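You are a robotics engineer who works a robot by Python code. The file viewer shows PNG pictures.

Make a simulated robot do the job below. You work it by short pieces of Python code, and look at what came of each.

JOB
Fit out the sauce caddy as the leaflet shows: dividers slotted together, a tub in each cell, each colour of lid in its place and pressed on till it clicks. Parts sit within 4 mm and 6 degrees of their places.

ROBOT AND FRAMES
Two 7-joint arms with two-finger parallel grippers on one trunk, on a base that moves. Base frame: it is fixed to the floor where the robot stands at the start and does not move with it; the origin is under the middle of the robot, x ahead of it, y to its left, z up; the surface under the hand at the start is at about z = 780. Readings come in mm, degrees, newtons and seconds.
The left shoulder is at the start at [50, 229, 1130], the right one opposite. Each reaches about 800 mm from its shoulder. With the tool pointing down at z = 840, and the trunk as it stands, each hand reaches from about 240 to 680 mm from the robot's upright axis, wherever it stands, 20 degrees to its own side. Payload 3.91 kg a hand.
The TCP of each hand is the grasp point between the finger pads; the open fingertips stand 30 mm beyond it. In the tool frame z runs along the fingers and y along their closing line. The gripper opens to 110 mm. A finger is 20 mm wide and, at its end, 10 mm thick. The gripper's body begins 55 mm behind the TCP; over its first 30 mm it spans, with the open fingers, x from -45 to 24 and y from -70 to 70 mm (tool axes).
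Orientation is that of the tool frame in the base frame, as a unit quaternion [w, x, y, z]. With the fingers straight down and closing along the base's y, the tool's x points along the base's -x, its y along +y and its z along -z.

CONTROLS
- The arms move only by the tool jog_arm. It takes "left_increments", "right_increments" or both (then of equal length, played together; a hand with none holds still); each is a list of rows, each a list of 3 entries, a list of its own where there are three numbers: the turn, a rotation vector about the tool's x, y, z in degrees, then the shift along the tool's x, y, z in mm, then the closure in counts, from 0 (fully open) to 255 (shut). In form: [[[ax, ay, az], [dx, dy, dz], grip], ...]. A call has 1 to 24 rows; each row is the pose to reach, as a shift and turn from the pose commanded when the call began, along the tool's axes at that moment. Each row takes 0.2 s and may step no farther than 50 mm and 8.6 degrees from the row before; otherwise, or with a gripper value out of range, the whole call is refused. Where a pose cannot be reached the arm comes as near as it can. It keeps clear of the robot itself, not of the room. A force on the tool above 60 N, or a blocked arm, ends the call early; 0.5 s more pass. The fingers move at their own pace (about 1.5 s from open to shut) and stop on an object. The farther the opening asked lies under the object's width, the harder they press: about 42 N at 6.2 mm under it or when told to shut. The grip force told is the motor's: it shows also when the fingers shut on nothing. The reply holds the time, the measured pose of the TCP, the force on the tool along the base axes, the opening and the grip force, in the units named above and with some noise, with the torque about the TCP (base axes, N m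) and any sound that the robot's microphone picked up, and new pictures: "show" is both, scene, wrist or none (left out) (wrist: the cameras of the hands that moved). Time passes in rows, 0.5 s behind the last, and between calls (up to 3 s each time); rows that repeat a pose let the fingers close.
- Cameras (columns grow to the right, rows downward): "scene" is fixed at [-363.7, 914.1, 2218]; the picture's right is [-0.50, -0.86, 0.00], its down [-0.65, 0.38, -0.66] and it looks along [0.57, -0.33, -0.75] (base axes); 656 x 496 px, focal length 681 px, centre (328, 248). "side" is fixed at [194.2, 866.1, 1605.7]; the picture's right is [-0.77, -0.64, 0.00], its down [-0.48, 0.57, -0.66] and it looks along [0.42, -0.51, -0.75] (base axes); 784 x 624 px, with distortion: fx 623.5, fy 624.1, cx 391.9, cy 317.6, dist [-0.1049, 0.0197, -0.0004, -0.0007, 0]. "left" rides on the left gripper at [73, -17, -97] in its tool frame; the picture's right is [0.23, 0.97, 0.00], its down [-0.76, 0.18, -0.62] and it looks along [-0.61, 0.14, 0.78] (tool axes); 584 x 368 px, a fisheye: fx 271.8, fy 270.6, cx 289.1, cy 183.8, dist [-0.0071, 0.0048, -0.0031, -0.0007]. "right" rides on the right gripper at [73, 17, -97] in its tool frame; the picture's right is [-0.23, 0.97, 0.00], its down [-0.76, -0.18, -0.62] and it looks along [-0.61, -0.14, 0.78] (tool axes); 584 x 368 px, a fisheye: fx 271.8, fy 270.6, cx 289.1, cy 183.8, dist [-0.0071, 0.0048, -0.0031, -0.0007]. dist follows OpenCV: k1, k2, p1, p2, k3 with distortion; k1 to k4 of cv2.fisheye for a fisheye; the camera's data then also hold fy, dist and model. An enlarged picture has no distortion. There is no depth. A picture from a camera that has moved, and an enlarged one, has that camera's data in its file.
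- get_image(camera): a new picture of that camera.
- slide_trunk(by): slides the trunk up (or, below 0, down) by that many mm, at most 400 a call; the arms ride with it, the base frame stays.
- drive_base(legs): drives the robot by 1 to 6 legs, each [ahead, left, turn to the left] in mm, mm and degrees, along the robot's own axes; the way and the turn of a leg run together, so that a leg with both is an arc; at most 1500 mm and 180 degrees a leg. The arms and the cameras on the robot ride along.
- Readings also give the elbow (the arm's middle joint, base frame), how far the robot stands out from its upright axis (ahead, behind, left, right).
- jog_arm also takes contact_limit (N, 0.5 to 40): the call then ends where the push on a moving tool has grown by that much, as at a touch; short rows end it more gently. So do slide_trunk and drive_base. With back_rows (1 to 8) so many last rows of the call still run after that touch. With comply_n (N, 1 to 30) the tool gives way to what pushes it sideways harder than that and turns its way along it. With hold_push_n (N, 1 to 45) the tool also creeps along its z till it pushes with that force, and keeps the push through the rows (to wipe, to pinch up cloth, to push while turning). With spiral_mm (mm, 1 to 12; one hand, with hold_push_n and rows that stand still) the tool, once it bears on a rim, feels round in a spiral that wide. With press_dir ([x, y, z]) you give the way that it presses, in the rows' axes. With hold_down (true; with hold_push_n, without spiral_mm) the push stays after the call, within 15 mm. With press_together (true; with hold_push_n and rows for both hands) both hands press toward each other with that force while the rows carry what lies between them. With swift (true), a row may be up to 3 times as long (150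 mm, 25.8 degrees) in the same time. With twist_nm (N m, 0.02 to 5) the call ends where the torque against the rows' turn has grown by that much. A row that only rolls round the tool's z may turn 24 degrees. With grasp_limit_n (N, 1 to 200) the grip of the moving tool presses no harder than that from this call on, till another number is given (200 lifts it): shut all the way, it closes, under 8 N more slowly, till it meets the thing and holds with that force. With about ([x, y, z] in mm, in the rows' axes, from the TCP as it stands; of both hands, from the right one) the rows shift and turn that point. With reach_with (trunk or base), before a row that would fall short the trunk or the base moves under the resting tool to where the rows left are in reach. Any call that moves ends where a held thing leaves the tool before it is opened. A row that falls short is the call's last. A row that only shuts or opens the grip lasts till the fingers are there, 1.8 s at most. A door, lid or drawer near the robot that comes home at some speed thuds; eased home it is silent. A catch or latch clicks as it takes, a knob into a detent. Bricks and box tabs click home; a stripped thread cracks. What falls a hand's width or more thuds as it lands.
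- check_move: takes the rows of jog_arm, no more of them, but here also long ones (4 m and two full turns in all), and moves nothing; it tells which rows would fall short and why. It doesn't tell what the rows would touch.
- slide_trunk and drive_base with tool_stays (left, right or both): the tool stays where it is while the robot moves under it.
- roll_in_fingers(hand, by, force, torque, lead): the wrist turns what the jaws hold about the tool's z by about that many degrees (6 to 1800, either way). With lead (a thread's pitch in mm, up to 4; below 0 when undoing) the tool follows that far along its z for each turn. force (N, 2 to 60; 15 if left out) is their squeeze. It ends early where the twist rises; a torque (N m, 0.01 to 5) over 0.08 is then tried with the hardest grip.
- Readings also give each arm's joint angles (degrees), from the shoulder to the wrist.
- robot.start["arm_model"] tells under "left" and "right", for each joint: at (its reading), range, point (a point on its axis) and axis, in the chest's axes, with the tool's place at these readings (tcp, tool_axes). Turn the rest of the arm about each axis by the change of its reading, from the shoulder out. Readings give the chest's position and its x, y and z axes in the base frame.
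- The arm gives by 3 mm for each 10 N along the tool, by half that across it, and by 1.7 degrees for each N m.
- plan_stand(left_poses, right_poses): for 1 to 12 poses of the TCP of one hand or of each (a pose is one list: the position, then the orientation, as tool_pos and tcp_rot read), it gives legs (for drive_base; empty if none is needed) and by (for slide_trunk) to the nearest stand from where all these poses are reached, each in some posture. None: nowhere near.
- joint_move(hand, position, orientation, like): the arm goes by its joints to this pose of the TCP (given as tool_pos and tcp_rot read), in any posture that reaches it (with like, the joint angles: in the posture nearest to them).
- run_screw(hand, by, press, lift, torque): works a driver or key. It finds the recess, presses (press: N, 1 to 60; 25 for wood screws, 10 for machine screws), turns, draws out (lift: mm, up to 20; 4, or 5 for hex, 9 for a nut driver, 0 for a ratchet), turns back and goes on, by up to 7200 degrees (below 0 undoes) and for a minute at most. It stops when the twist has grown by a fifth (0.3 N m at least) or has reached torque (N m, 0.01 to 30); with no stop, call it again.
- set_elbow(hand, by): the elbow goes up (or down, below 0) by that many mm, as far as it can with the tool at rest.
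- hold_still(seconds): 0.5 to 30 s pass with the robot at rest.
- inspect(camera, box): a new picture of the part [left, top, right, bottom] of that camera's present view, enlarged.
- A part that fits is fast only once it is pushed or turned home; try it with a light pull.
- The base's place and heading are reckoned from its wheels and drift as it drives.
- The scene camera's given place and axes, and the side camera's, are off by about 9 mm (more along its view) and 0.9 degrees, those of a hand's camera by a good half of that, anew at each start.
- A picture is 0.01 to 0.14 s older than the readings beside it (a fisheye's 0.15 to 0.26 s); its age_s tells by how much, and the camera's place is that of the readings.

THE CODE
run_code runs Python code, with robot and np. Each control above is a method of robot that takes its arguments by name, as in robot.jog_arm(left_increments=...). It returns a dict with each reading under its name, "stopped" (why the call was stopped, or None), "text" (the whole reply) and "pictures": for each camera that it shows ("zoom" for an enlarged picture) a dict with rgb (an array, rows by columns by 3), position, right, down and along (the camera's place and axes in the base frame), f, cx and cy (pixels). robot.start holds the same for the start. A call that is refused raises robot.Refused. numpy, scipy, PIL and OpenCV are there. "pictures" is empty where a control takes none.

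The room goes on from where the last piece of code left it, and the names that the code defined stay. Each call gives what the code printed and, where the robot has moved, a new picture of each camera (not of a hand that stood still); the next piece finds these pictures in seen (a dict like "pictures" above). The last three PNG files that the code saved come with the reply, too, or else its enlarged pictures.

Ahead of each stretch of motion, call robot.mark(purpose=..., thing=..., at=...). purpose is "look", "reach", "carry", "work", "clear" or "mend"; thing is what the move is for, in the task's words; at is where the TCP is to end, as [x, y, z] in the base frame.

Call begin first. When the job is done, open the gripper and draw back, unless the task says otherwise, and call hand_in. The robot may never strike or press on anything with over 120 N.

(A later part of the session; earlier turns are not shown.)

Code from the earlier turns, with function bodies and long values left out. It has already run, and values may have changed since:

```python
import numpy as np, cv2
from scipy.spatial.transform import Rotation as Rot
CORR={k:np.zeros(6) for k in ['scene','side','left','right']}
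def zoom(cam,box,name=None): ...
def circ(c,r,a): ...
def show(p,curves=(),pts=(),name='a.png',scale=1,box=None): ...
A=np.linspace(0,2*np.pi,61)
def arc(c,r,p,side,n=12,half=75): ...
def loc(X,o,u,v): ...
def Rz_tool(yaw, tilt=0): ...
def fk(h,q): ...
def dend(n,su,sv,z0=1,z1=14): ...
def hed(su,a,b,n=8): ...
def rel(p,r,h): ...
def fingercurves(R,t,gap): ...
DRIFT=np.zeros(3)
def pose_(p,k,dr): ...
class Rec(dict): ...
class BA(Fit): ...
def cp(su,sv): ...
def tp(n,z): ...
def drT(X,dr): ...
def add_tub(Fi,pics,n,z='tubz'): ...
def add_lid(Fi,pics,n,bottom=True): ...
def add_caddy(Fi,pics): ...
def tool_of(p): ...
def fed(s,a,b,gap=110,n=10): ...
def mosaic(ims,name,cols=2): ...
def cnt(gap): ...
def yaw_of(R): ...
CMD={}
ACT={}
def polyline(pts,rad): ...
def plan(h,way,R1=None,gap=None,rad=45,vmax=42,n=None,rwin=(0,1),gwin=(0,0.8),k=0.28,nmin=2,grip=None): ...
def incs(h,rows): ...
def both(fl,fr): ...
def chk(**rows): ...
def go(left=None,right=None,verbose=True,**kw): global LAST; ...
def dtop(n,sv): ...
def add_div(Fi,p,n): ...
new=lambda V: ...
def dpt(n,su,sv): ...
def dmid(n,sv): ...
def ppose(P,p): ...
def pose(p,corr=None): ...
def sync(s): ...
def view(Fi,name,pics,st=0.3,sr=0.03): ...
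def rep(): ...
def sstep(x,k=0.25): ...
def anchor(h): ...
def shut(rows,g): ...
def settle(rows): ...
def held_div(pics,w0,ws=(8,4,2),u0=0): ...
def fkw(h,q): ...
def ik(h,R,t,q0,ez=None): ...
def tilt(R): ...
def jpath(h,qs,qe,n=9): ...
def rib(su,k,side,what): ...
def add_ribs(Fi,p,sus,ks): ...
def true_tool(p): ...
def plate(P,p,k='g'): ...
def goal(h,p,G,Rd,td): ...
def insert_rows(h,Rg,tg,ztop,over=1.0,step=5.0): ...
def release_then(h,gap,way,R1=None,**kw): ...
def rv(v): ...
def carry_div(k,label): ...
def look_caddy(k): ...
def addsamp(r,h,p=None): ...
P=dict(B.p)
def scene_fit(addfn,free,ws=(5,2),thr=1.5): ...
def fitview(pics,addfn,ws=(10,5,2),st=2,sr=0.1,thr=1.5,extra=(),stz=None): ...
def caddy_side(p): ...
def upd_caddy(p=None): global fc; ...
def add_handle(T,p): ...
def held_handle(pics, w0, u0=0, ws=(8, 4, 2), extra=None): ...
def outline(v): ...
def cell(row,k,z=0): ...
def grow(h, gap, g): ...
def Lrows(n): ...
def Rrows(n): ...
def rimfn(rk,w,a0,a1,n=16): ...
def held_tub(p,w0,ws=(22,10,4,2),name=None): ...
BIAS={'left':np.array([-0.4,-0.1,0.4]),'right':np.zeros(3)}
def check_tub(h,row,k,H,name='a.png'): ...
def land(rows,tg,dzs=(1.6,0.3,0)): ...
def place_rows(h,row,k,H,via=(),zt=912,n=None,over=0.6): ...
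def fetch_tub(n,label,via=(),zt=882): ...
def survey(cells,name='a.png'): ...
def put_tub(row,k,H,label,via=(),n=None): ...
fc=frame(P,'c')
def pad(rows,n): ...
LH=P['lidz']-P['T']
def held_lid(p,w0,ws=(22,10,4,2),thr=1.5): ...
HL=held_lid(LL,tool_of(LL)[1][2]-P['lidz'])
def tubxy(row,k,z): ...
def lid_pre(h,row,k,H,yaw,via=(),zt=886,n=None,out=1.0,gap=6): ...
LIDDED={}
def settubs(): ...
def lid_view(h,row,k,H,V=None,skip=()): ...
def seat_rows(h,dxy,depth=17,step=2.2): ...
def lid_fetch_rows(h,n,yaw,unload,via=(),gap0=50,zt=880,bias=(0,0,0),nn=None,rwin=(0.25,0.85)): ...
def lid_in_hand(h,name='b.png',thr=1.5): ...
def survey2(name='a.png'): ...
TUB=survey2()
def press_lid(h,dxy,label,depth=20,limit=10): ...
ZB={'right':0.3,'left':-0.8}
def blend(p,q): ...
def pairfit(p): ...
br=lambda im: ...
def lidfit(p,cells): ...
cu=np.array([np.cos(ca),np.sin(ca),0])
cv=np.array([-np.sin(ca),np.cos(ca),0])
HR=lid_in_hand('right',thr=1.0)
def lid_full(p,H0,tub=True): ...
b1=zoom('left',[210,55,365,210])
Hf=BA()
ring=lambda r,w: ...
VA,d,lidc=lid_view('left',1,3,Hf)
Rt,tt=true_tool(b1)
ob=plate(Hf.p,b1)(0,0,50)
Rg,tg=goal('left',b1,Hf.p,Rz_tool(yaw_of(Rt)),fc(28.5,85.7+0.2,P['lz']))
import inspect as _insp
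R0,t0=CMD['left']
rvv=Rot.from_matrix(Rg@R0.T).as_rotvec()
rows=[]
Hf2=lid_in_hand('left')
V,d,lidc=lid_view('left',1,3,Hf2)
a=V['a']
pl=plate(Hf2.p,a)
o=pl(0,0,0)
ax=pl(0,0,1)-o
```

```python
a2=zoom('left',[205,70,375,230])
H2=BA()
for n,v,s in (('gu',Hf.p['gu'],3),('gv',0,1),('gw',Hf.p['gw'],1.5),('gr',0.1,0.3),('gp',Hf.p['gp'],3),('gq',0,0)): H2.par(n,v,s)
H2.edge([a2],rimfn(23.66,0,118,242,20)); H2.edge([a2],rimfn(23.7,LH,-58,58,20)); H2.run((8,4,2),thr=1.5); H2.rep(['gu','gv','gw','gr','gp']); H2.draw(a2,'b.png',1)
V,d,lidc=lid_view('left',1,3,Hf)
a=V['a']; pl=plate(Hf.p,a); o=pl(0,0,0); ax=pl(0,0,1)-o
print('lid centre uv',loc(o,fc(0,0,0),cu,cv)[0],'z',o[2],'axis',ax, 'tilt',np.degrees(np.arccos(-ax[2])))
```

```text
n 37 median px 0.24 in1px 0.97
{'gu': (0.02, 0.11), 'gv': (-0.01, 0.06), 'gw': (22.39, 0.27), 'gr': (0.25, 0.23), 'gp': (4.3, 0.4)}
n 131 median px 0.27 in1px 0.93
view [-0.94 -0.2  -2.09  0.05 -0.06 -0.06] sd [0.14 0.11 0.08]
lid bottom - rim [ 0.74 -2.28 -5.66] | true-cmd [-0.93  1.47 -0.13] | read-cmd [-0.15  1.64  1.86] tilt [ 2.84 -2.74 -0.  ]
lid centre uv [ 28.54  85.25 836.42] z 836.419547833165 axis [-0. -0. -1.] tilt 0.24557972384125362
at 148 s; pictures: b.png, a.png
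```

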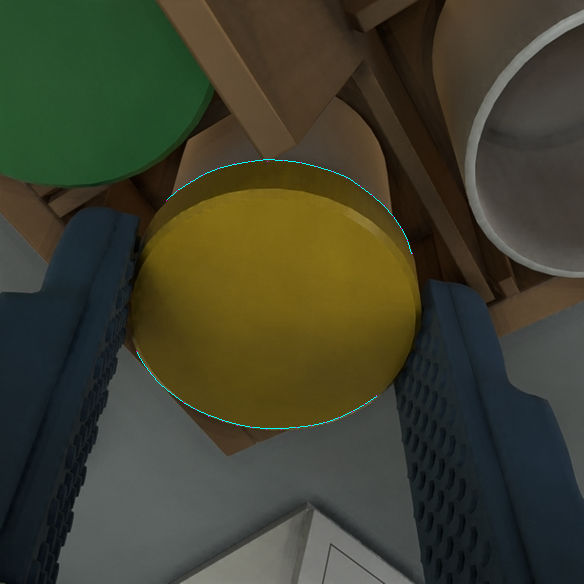

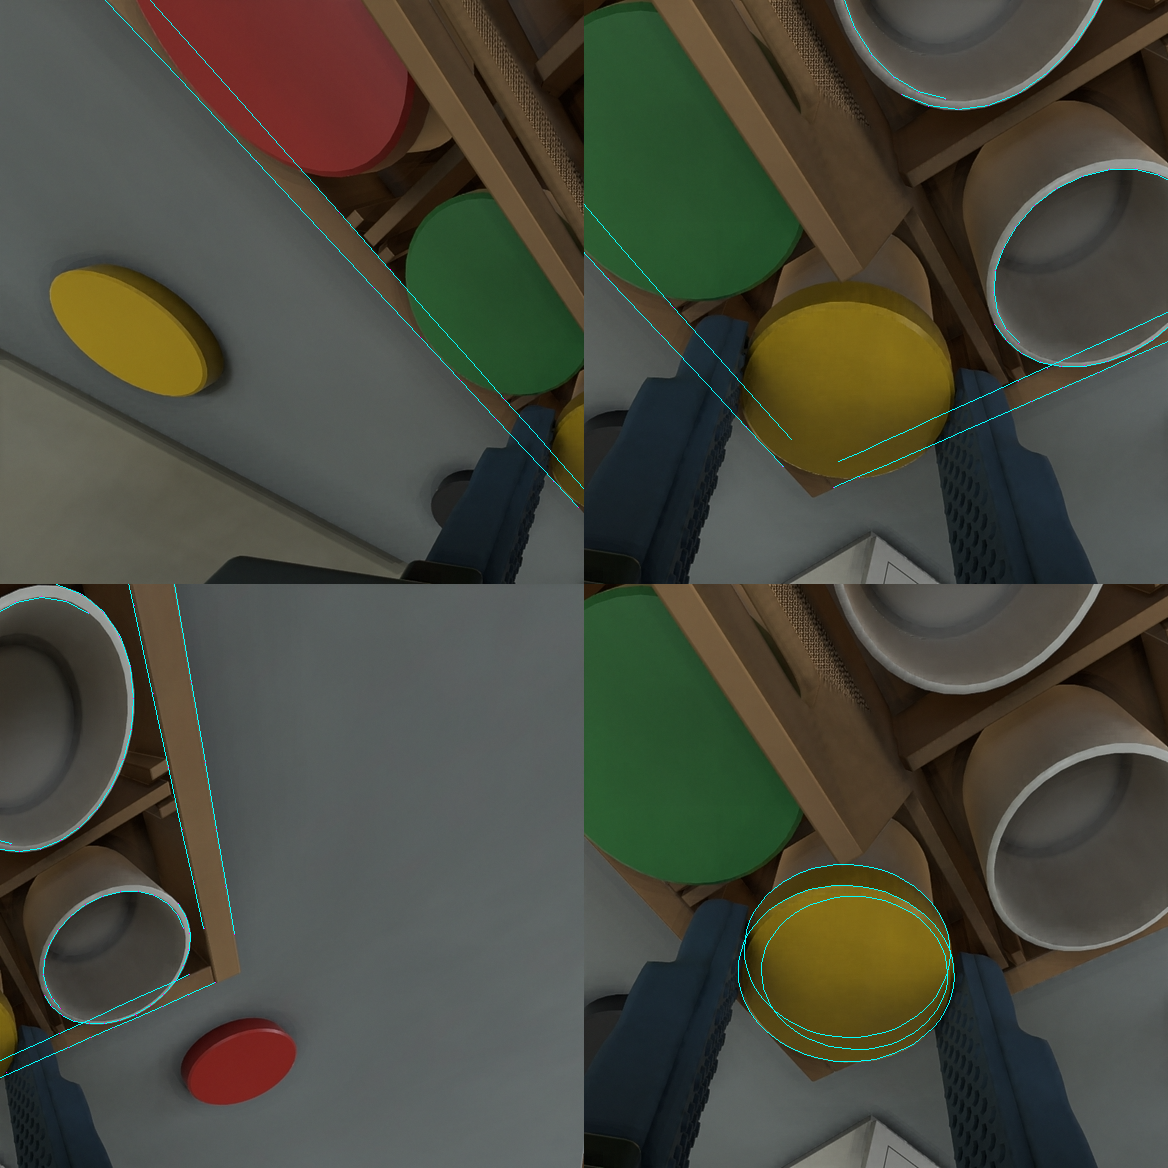

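```python
TUB[(1,3)]=(28.54,85.3)
rl,tgl=lid_fetch_rows('left','r2',P['ca'],-0.8,gap0=51.3,zt=884,bias=BIAS['left']-np.array([0,0,2.5]))
rl=rl[:-1]
# keep the first rise straight and gentle
rr,tgr=lid_pre('right',1,0,HR,-45,n=len(rl)-4)
rr=[(CMD['right'][0],CMD['right'][1],255)]*0+rr
print(len(rl),len(rr))
for x in rl: print(np.round(x[1],1),round(yaw_of(x[0]),1),x[2])
for x in rr: print(np.round(x[1],1),round(yaw_of(x[0]),1),x[2])
```

```text
15 12
[684.9 261.  858.1] 46.0 255
[684.9 261.  858.1] 46.0 136
[684.9 261.  861.1] 46.0 136
[684.9 261.  862.4] 46.0 136
[684.9 261.  870.9] 46.0 136
[678.7 268.3 883. ] 46.0 136
[662.5 287.5 880.5] 43.6 136
[645.4 307.7 877.9] 36.0 131
[628.4 327.8 875.3] 28.2 124
[611.3 348.  872.7] 20.4 117
[595.4 366.9 864.3] 12.6 116
[587.9 375.7 842.4] 4.8 116
[587.5 376.2 824. ] 1.1 116
[587.5 376.2 815.6] 1.1 116
[587.5 376.2 814.2] 1.1 116
[786.4 -80.8 814.3] -44.0 255
[786.4 -80.8 826.3] -44.0 255
[786.  -80.1 852.1] -44.0 255
[777.2 -64.6 880.2] -44.0 255
[759.9 -34.2 886. ] -44.0 255
[742.2  -3.1 886. ] -44.0 255
[724.6  28.1 886. ] -44.0 255
[707.5  58.2 886. ] -44.0 255
[694.9  80.3 882.9] -44.0 255
[691.   87.2 874.6] -44.0 255
[690.9  87.4 872.7] -44.0 255
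[690.9  87.4 872.7] -44.0 255
at 148 s; pictures: none, as the robot has not moved
```

```python
rr2=[(CMD['right'][0],CMD['right'][1],255)]*2+rr
rr2=pad(rr2,len(rl))
c=chk(left=rl,right=rr2); assert 'every row' in c['text']
robot.mark(purpose='carry',thing='black lid to the far right tub (left hand lets go and reaches for the red lid)',at=[float(v) for v in tgr])
r=go(left=rl,right=rr2)
V,d,lidc=lid_view('right',1,0,HR)
```

```text
every row is in reach
left t 151.5 n 15 pos [587.25 378.16 812.32] err [-0.28  2.01 -1.89] roterr [-0.15 -0.13  0.08] F [0.0, 0.0, 0.9] M [0.01, -0.02, -0.01] gap 59.2 0.0 q [77, 34, -100, 110, 74, -78, 65]
right t 151.5 n 15 pos [690.34  88.17 872.78] err [-0.55  0.82  0.07] roterr [-0.07  0.02  0.02] F [0.0, 0.7, 0.0] M [-0.01, 0.03, -0.03] gap 46.1 41.7 q [75, 52, -86, 114, -102, 87, -59]
STOP: None | ["left joints allow a turn about the tool's z of: [240.0, -110.0]", "right joints allow a turn about the tool's z of: [230.0, -110.0]"]
n 120 median px 0.32 in1px 0.89
view [-0.9   0.4  -0.08 -0.01 -0.09  0.03] sd [0.22 0.16 0.11]
lid bottom - rim [0.5  0.9  6.07] | true-cmd [-1.25  1.22  0.07] | read-cmd [-0.55  0.82  0.07] tilt [ 0.07 -0.32  0.  ]
at 151 s; pictures: scene, right, left, side, a.png
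```

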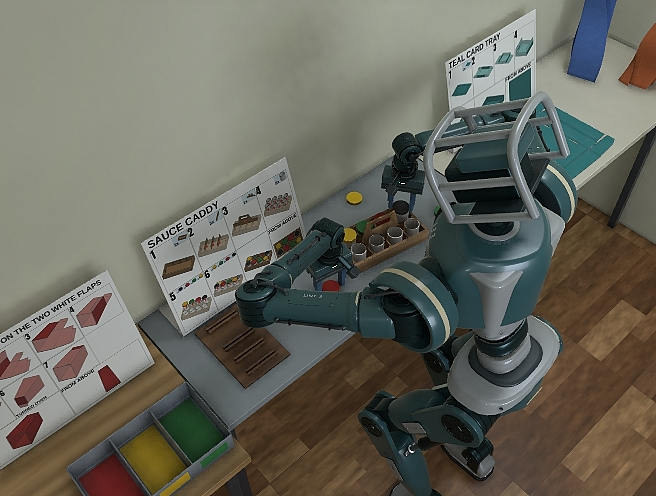

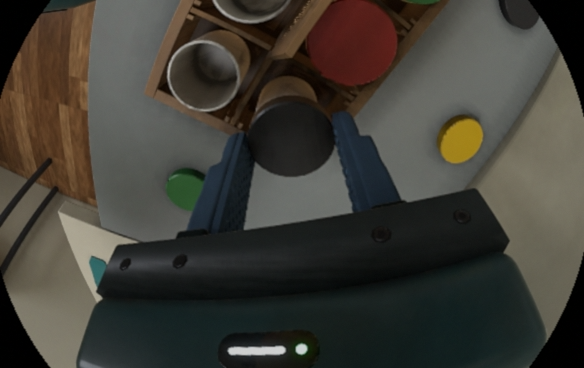

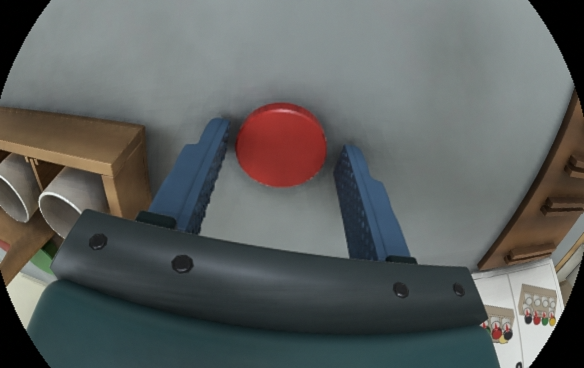

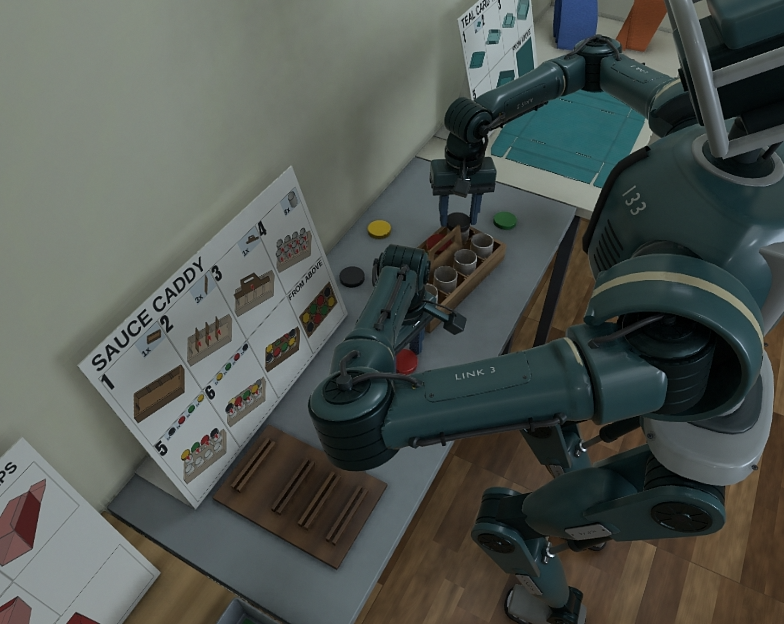

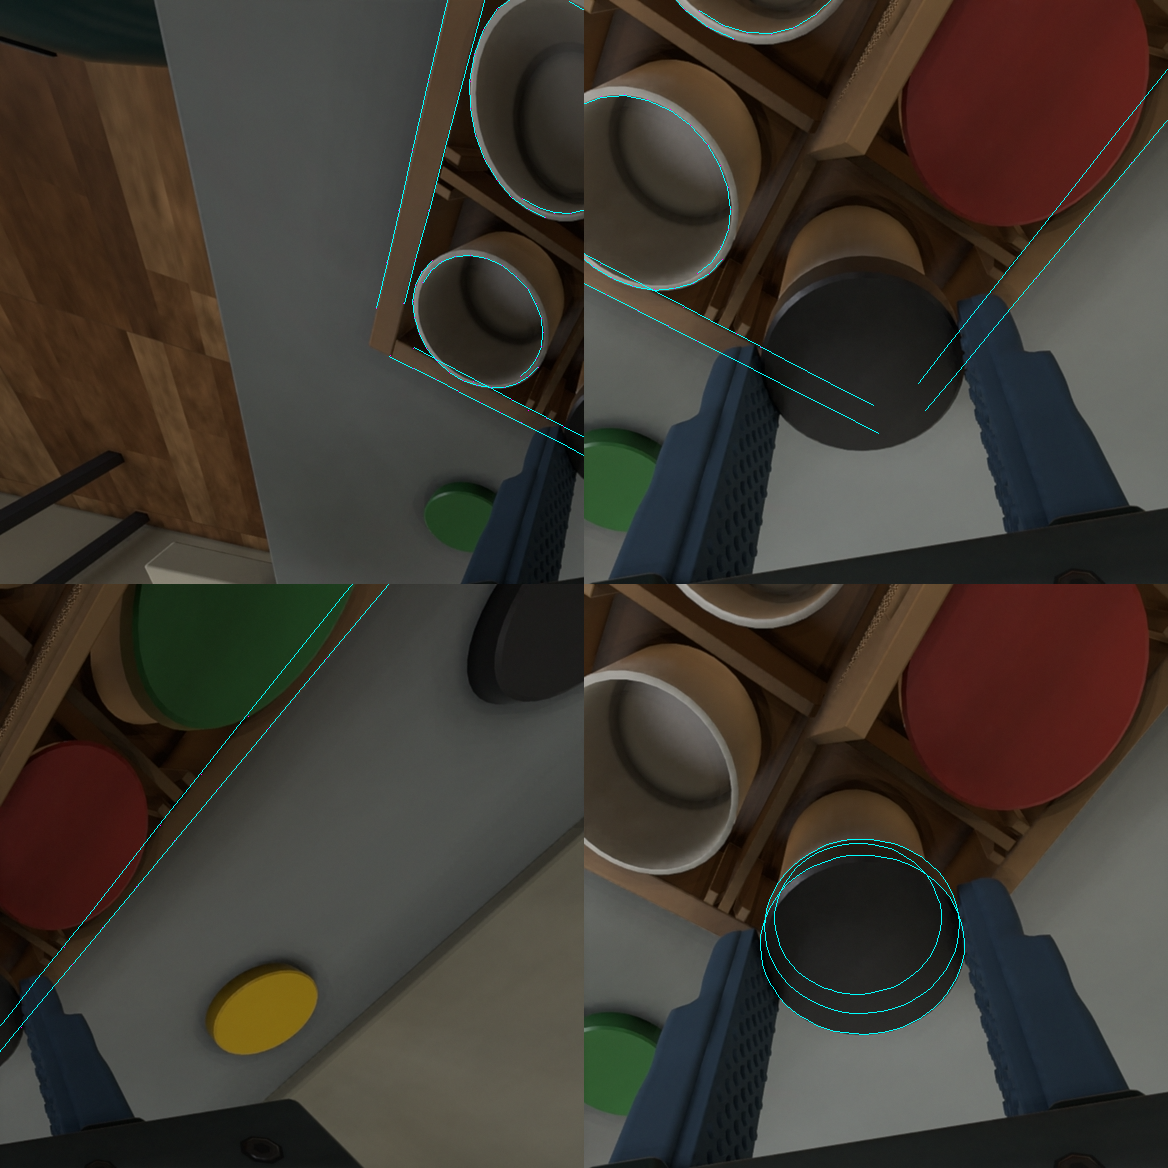

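```python
r=press_lid('right',(-0.5,-0.8),'black lid on the far right tub',depth=18,limit=8)
print([l for l in r['text'].split('\n') if 'heard' in l])
a2=zoom('right',[205,70,375,230])
def refit(h,H0,thr=1.5,name='b.png'):
    a2=zoom(h,[205,70,375,230]); H2=BA()
    for n,v,s in (('gu',H0.p['gu'],3),('gv',0,1),('gw',H0.p['gw'],1.5),('gr',H0.p['gr'],0.3),('gp',H0.p['gp'],3),('gq',0,0)): H2.par(n,v,s)
    H2.edge([a2],rimfn(23.66,0,118,242,20)); H2.edge([a2],rimfn(23.7,LH,-58,58,20)); H2.run((10,5,2),thr=thr); H2.rep(['gu','gv','gw','gr','gp']); H2.draw(a2,name,1); return H2
HR2=refit('right',HR,1.0)
V,d,lidc=lid_view('right',1,0,HR2)
```

```text
right t 153.4 n 9 pos [689.83  86.56 866.68] err [-0.56  0.01 11.77] roterr [-0.09  0.05  0.06] F [-0.7, 0.1, 1.5] M [-0.02, 0.01, 0.0] gap 46.1 41.8 q [75, 52, -86, 114, -102, 86, -59]
STOP: stopped in row 7 (right hand): the force on the tool changed by as much as was asked; the commanded pose now lies on the row's line, as far along as the tool got | ["right joints allow a turn about the tool's z of: [230.0, -110.0]", "stopped in row 7 (right hand): the force on the tool changed by as much as was asked; the commanded pose now lies on the row's line, as far along as the tool got"]
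[]
n 39 median px 0.13 in1px 0.97
{'gu': (0.12, 0.08), 'gv': (-0.03, 0.06), 'gw': (24.24, 0.25), 'gr': (0.16, 0.25), 'gp': (0.91, 0.45)}
n 118 median px 0.33 in1px 0.89
view [-0.59  1.03  0.08 -0.   -0.12  0.  ] sd [0.2  0.15 0.1 ]
lid bottom - rim [0.22 0.07 0.53] | true-cmd [-0.93  1.04 -0.13] | read-cmd [-0.56  0.01 -0.3 ] tilt [ 0.06 -0.32  0.  ]
at 153 s; pictures: scene, right, side, b.png, a.png
```

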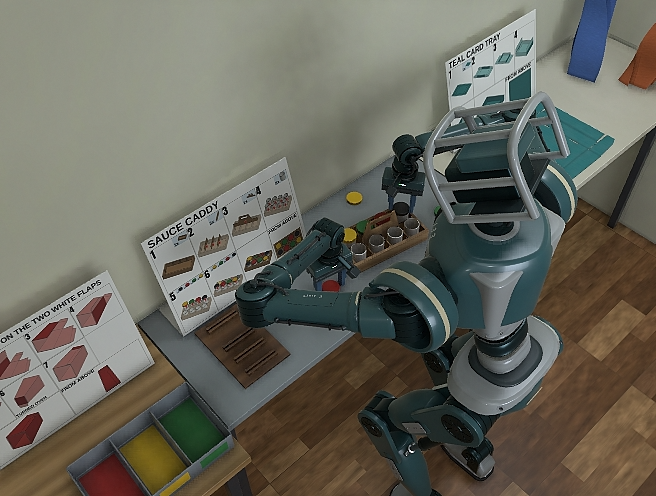

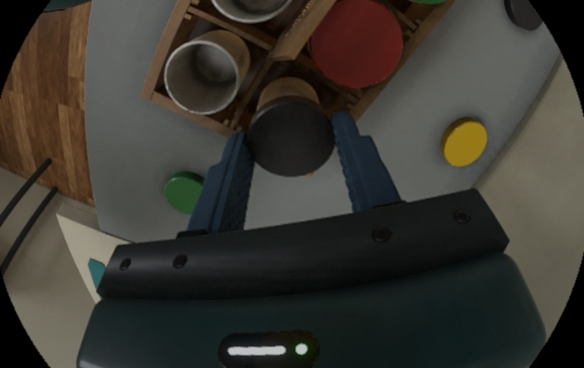

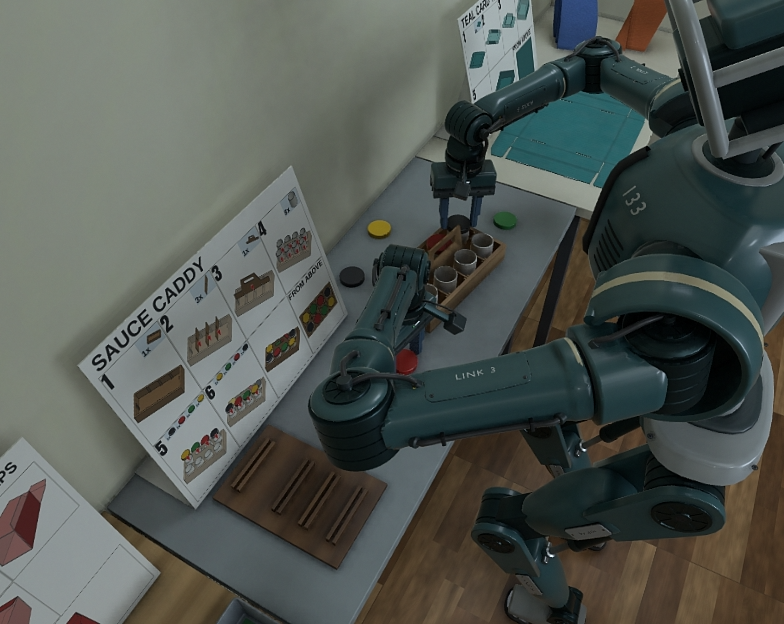

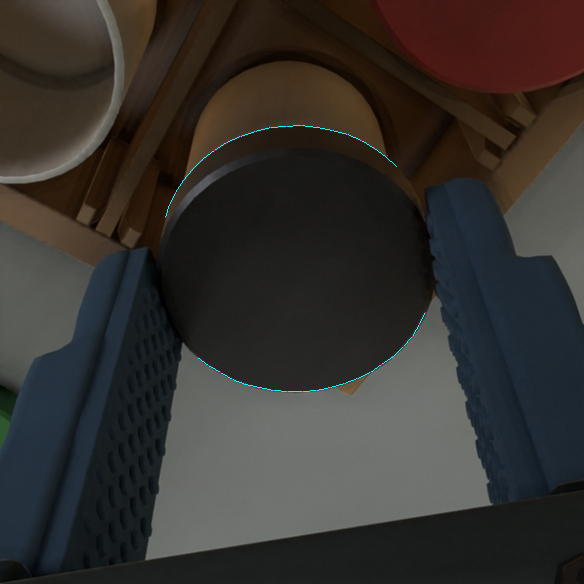

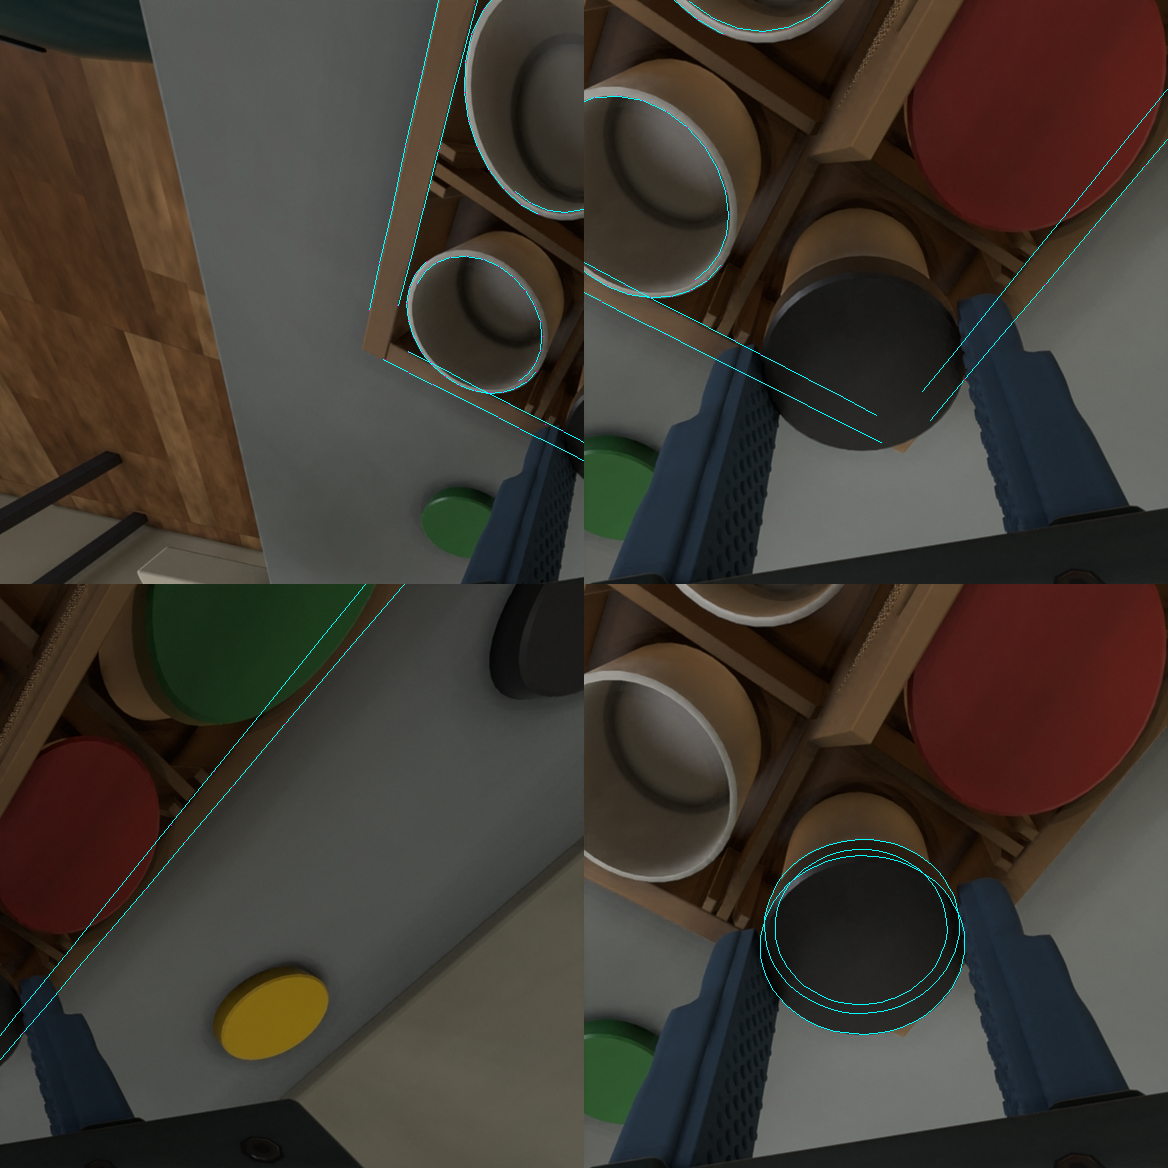

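```python
print({k:round(v,2) for k,v in P.items() if k.startswith('tub') or k.startswith('lid') or k in('rim','lz','cz')})
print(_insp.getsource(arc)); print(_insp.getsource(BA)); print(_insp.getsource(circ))
z1=zoom('right',[235,60,345,160],'a.png')
z2=zoom('side',[425,190,495,260],'b.png')
```

```text
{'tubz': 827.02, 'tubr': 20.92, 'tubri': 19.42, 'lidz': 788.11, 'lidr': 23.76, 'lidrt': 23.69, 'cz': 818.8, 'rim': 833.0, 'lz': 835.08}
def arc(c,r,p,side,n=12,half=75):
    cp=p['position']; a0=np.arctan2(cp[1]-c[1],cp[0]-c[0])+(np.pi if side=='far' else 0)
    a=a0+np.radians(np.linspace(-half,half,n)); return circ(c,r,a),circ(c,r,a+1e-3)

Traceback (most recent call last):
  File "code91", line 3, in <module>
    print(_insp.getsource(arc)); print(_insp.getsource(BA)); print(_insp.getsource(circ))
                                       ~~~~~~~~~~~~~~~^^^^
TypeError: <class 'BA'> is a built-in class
at 153 s; pictures: none, as the robot has not moved
```

```python
z1=zoom('right',[240,65,340,145],'a.png')
z2=zoom('side',[425,190,495,260],'b.png')
```

```text
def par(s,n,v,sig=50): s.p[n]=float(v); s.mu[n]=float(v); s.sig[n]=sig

at 153 s; pictures: a.png, b.png
```

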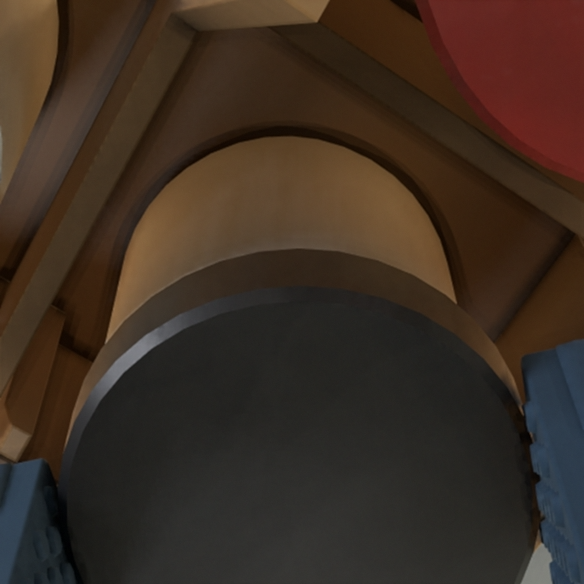

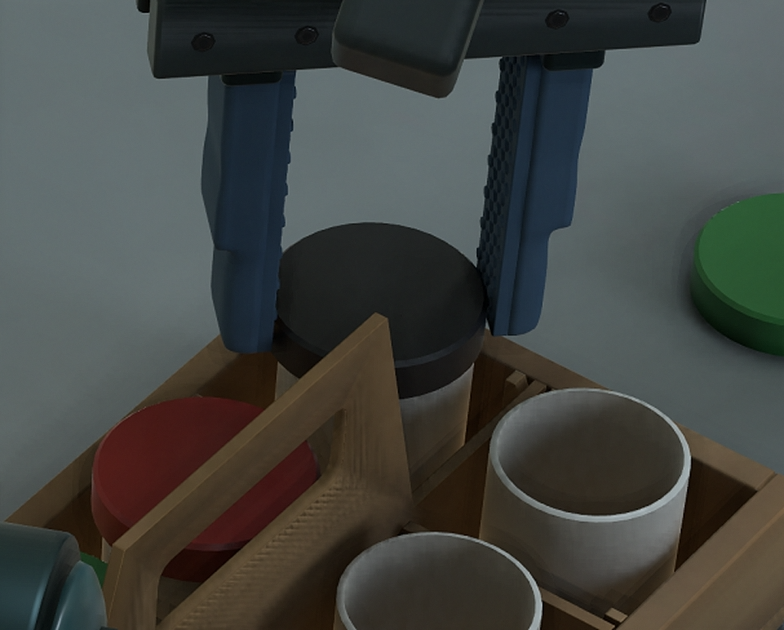

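```python
def sil(c,r,p,s,z0,z1,n=10):
    cp=pose_(p,CORR[p['cam']],DRIFT)[1]; d=cp[:2]-np.array(c[:2]); D=np.linalg.norm(d); a=np.arctan2(d[1],d[0])+s*np.arccos(r/D)
    z=np.linspace(z0,z1,n); X=np.c_[np.full(n,c[0]+r*np.cos(a)),np.full(n,c[1]+r*np.sin(a)),z]; return X,X+[0,0,1e-2]
a=V['a']; settubs()
def add(T):
    pics=[V[q] for q in 'abc']; add_caddy(T,pics)
    for c in [(-1,0),(-1,1)]: add_tub(T,pics,f'q{c[0]}{c[1]}','rim')
    T.edge([a],lambda P,p:arc([P['bx'],P['by'],785],20.92,p,'near',30,85))
    T.edge([a],lambda P,p:arc([P['nx'],P['ny'],785],20.92,p,'near',30,70))
    for s in (1,-1): T.edge([a],lambda P,p,s=s:sil([P['bx'],P['by']],20.92,p,s,788,800))
T=fitview([V[q] for q in 'abc'],add,ws=(8,4,2),thr=1.2,extra=[('bx',P['q10x'],3),('by',P['q10y'],3),('nx',P['q-10x'],3),('ny',P['q-10y'],3)])
T.rep(['bx','by','nx','ny']); print('est',P['q10x'],P['q10y'],P['q-10x'],P['q-10y']); o=plate(HR2.p,a)(0,0,LH); print('lid',o,'lid-tub',o[:2]-[T.p['bx'],T.p['by']])
T.draw(a,'a.png',1.6)
def add(T):
    T.edge([z2],lambda P,p:arc([P['lx'],P['ly'],P['lzz']+0.3],23.5,p,'far',22,70))
    T.edge([z2],lambda P,p:arc([P['lx'],P['ly'],P['lzz']-LH],23.7,p,'near',22,80))
    T.edge([z2],lambda P,p:sil([P['bx'],P['by']],20.92,p,1,812,826)); T.edge([z2],lambda P,p:sil([P['bx'],P['by']],20.92,p,-1,818,828))
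    add_tub(T,[z2],'q-10','rim')
P.update(lx=o[0],ly=o[1],lzz=o[2]+LH,bx=P['q10x'],by=P['q10y'])
T2=scene_fit(add,dict(lx=3,ly=3,lzz=0.3,bx=2,by=2,**{'q-10x':2,'q-10y':2}),ws=(8,4,2),thr=1.0); T2.rep(['lx','ly','lzz','bx','by','q-10x','q-10y']); T2.draw(z2,'b.png',1.4)
```

```text
n 197 median px 0.36 in1px 0.80
view [-0.56  0.97  0.02  0.01 -0.11  0.  ] sd [0.2  0.16 0.1 ]
{'bx': (689.31, 0.09), 'by': (86.0, 0.09), 'nx': (630.43, 0.08), 'ny': (90.25, 0.07)}
est 689.2146282023307 87.70538391345343 630.6177666114684 90.80461369799666
lid [689.43  87.76 833.45] lid-tub [0.12 1.76]
n 80 median px 0.28 in1px 0.95
{'lx': (689.3, 0.19), 'ly': (87.76, 0.3), 'lzz': (842.51, 0.29), 'bx': (686.83, 0.72), 'by': (89.39, 1.15), 'q-10x': (630.61, 0.05), 'q-10y': (90.83, 0.06)}
at 153 s; pictures: a.png, b.png
```

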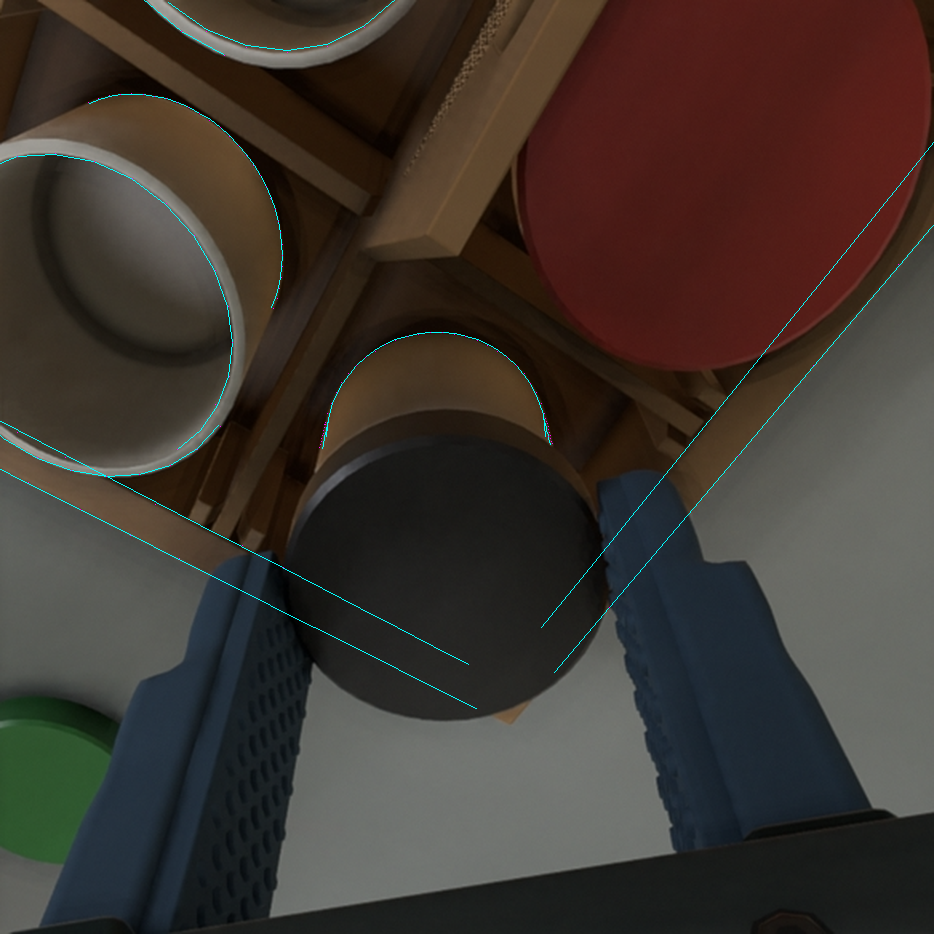

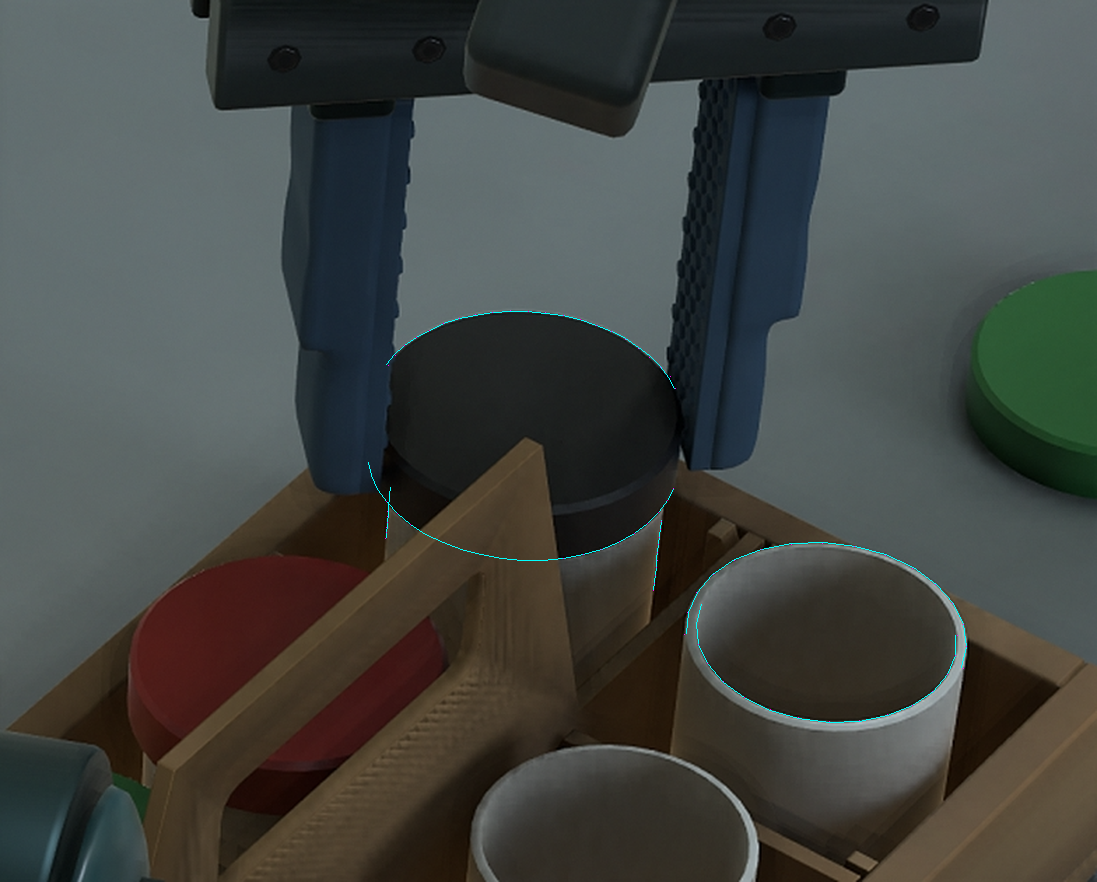

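```python
R,t=CMD['right']; d=np.array([-0.55,-1.35,0])
rows=[(R,t+0.3*d+[0,0,1.3],255),(R,t+d+[0,0,1.3],255),(R,t+d+[0,0,0.3],255)]+[(R,t+d-[0,0,z],255) for z in (1.5,3.5,5.5,7.5,9.5,11.5,13)]
robot.mark(purpose='work',thing='black lid on the far right tub',at=[float(v) for v in t+d-[0,0,7]])
r=go(right=rows,contact_limit=9)
if r['stopped']: CMD['right']=(R,np.r_[rows[-1][1][:2],ACT['right'][1][2]+ZB['right']])
print([l for l in r['text'].split('\n') if 'heard' in l])
HR2=refit('right',HR,1.0)
V,d,lidc=lid_view('right',1,0,HR2)
```

```text
right t 155.8 n 10 pos [689.44  87.07 859.69] err [-0.4   1.87  5.72] roterr [ 0.13 -0.16  0.12] F [0.2, 0.3, 0.9] M [0.0, -0.03, 0.0] gap 46.1 42.3 q [74, 52, -86, 114, -103, 85, -59]
STOP: stopped in row 9 (right hand): the force on the tool changed by as much as was asked; the commanded pose now lies on the row's line, as far along as the tool got | ["right joints allow a turn about the tool's z of: [230.0, -110.0]", 'heard: snap', "stopped in row 9 (right hand): the force on the tool changed by as much as was asked; the commanded pose now lies on the row's line, as far along as the tool got"]
['heard: snap']
n 40 median px 0.18 in1px 0.97
{'gu': (0.13, 0.08), 'gv': (-0.03, 0.06), 'gw': (24.21, 0.24), 'gr': (0.2, 0.25), 'gp': (1.11, 0.44)}
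n 118 median px 0.34 in1px 0.84
view [-0.76 -0.58  0.36 -0.04 -0.11 -0.03] sd [0.19 0.14 0.1 ]
lid bottom - rim [-0.32 -1.02 -6.1 ] | true-cmd [-0.99  1.18  0.19] | read-cmd [-0.4   1.87 -0.3 ] tilt [ 0.23 -0.52  0.  ]
at 156 s; pictures: scene, right, side, b.png, a.png
```

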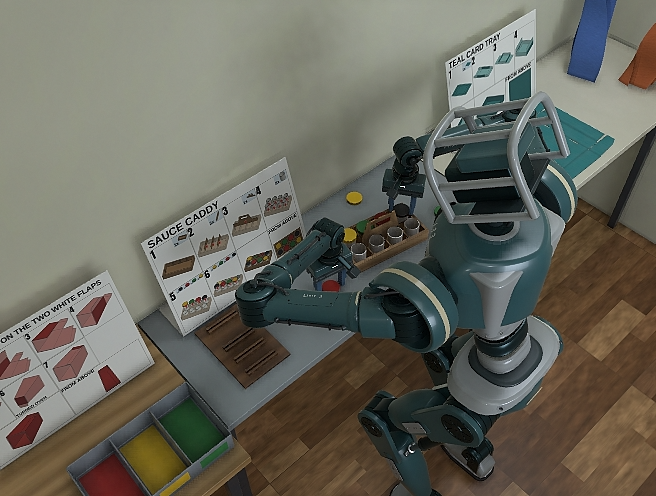

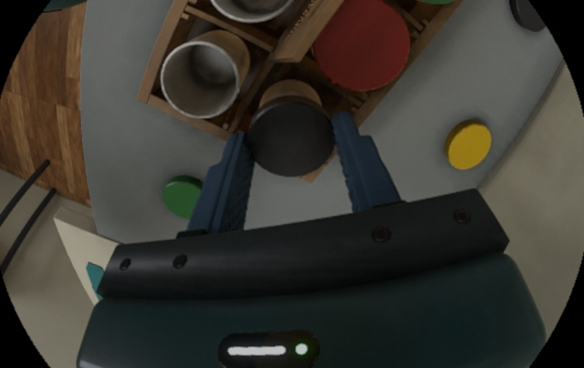

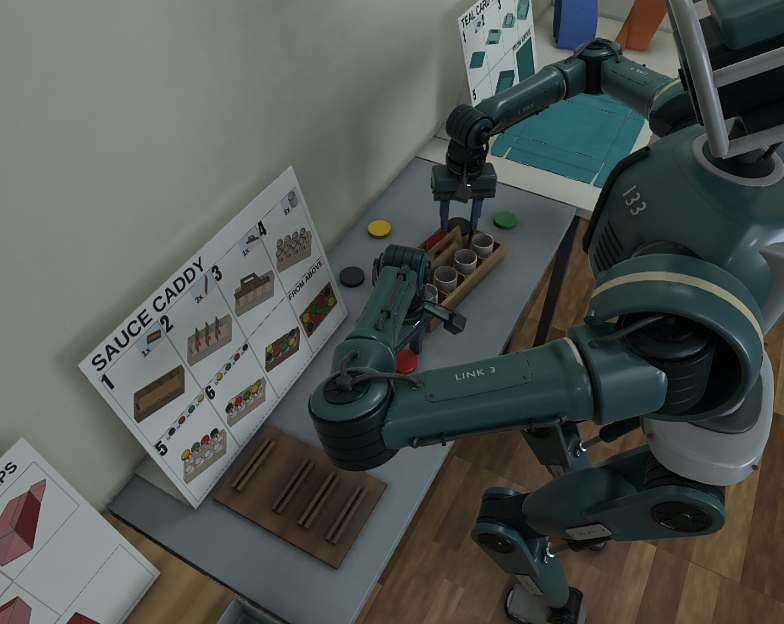

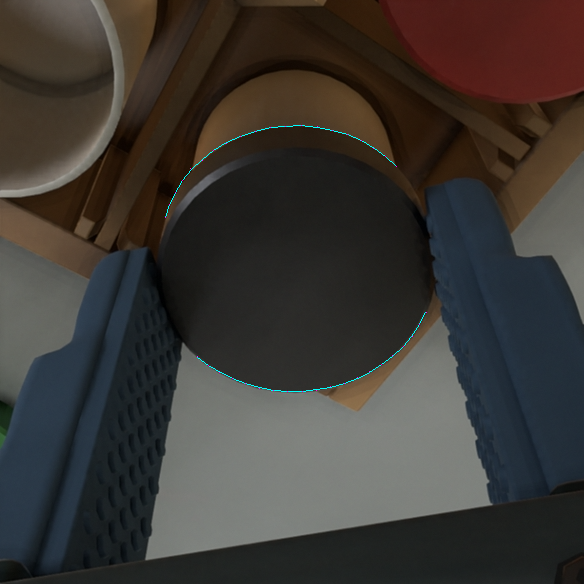

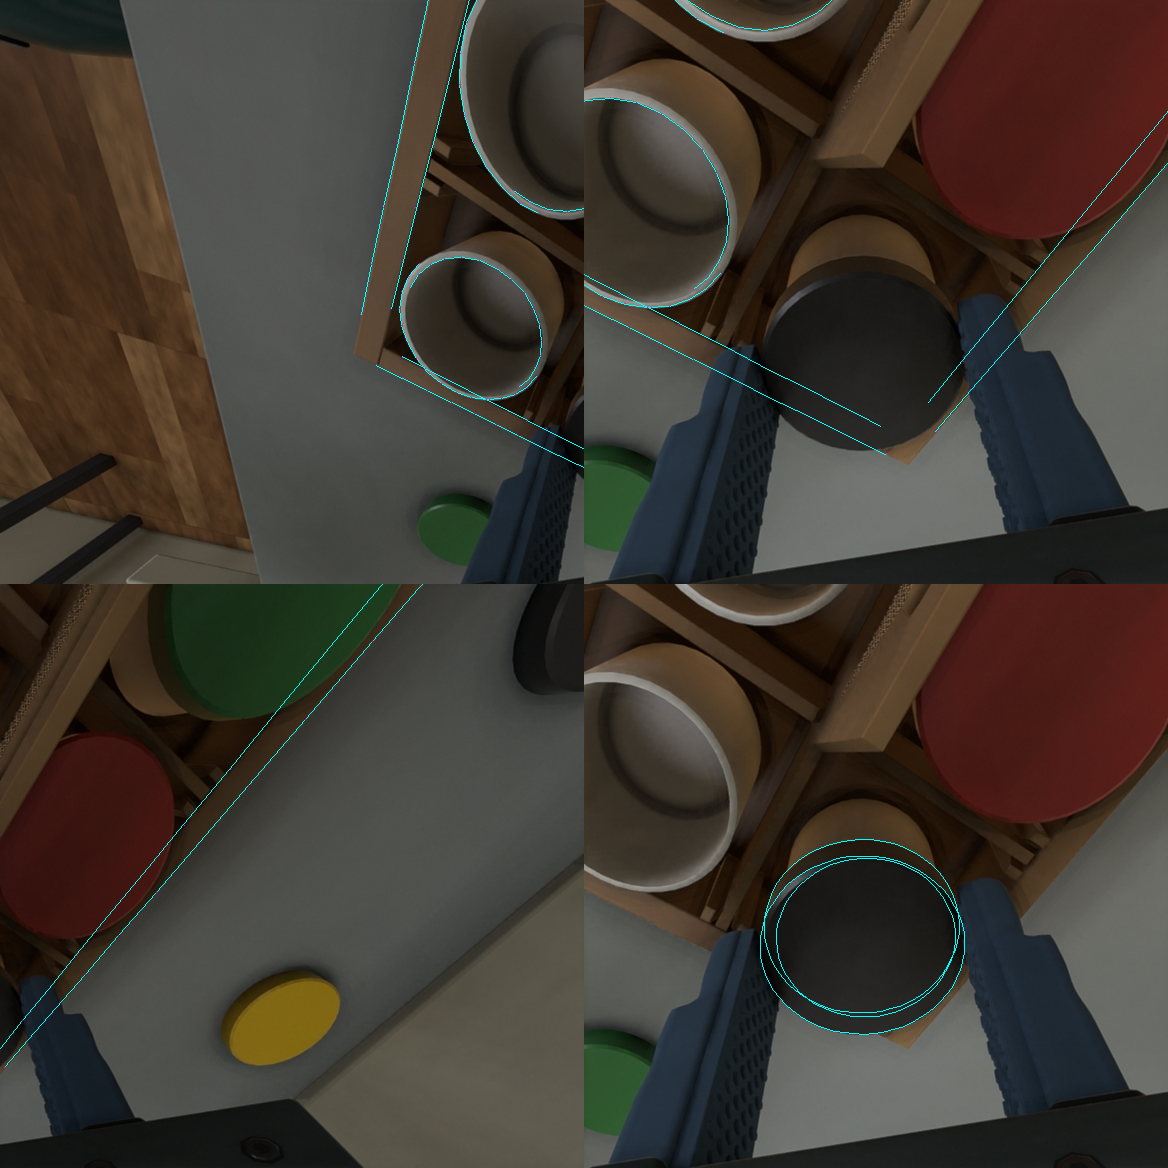

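```python
LIDDED[(1,0)]='black'
o=plate(HR2.p,V['a'])(0,0,0); uv=loc(o,fc(0,0,0),cu,cv)[0]; print('black uv',uv)
a=zoom('left',[205,70,375,230]); HL=BA()
for n,v,s in (('gu',0,3),('gv',0,3),('gw',tool_of(a)[1][2]-P['lidz'],2.0),('gr',0,0.2),('gp',0,0.2),('gq',0,0)): HL.par(n,v,s)
HL.edge([a],rimfn(23.66,0,90,270,30)); HL.edge([a],rimfn(23.7,LH,-75,75,30)); HL.run((22,10,4,2),thr=1.5); HL.rep(['gu','gv','gw','gr','gp']); HL.draw(a,'a.png',1.5)
print(tool_of(a)[1],CMD['left'][1])
```

```text
black uv [ 29.26 -91.81 835.98]
n 58 median px 0.18 in1px 1.00
{'gu': (-0.41, 0.05), 'gv': (-1.85, 0.03), 'gw': (24.46, 0.11), 'gr': (0.03, 0.17), 'gp': (0.1, 0.17)}
[587.23 378.13 812.52] [587.53 376.15 814.21]
at 156 s; pictures: a.png
```

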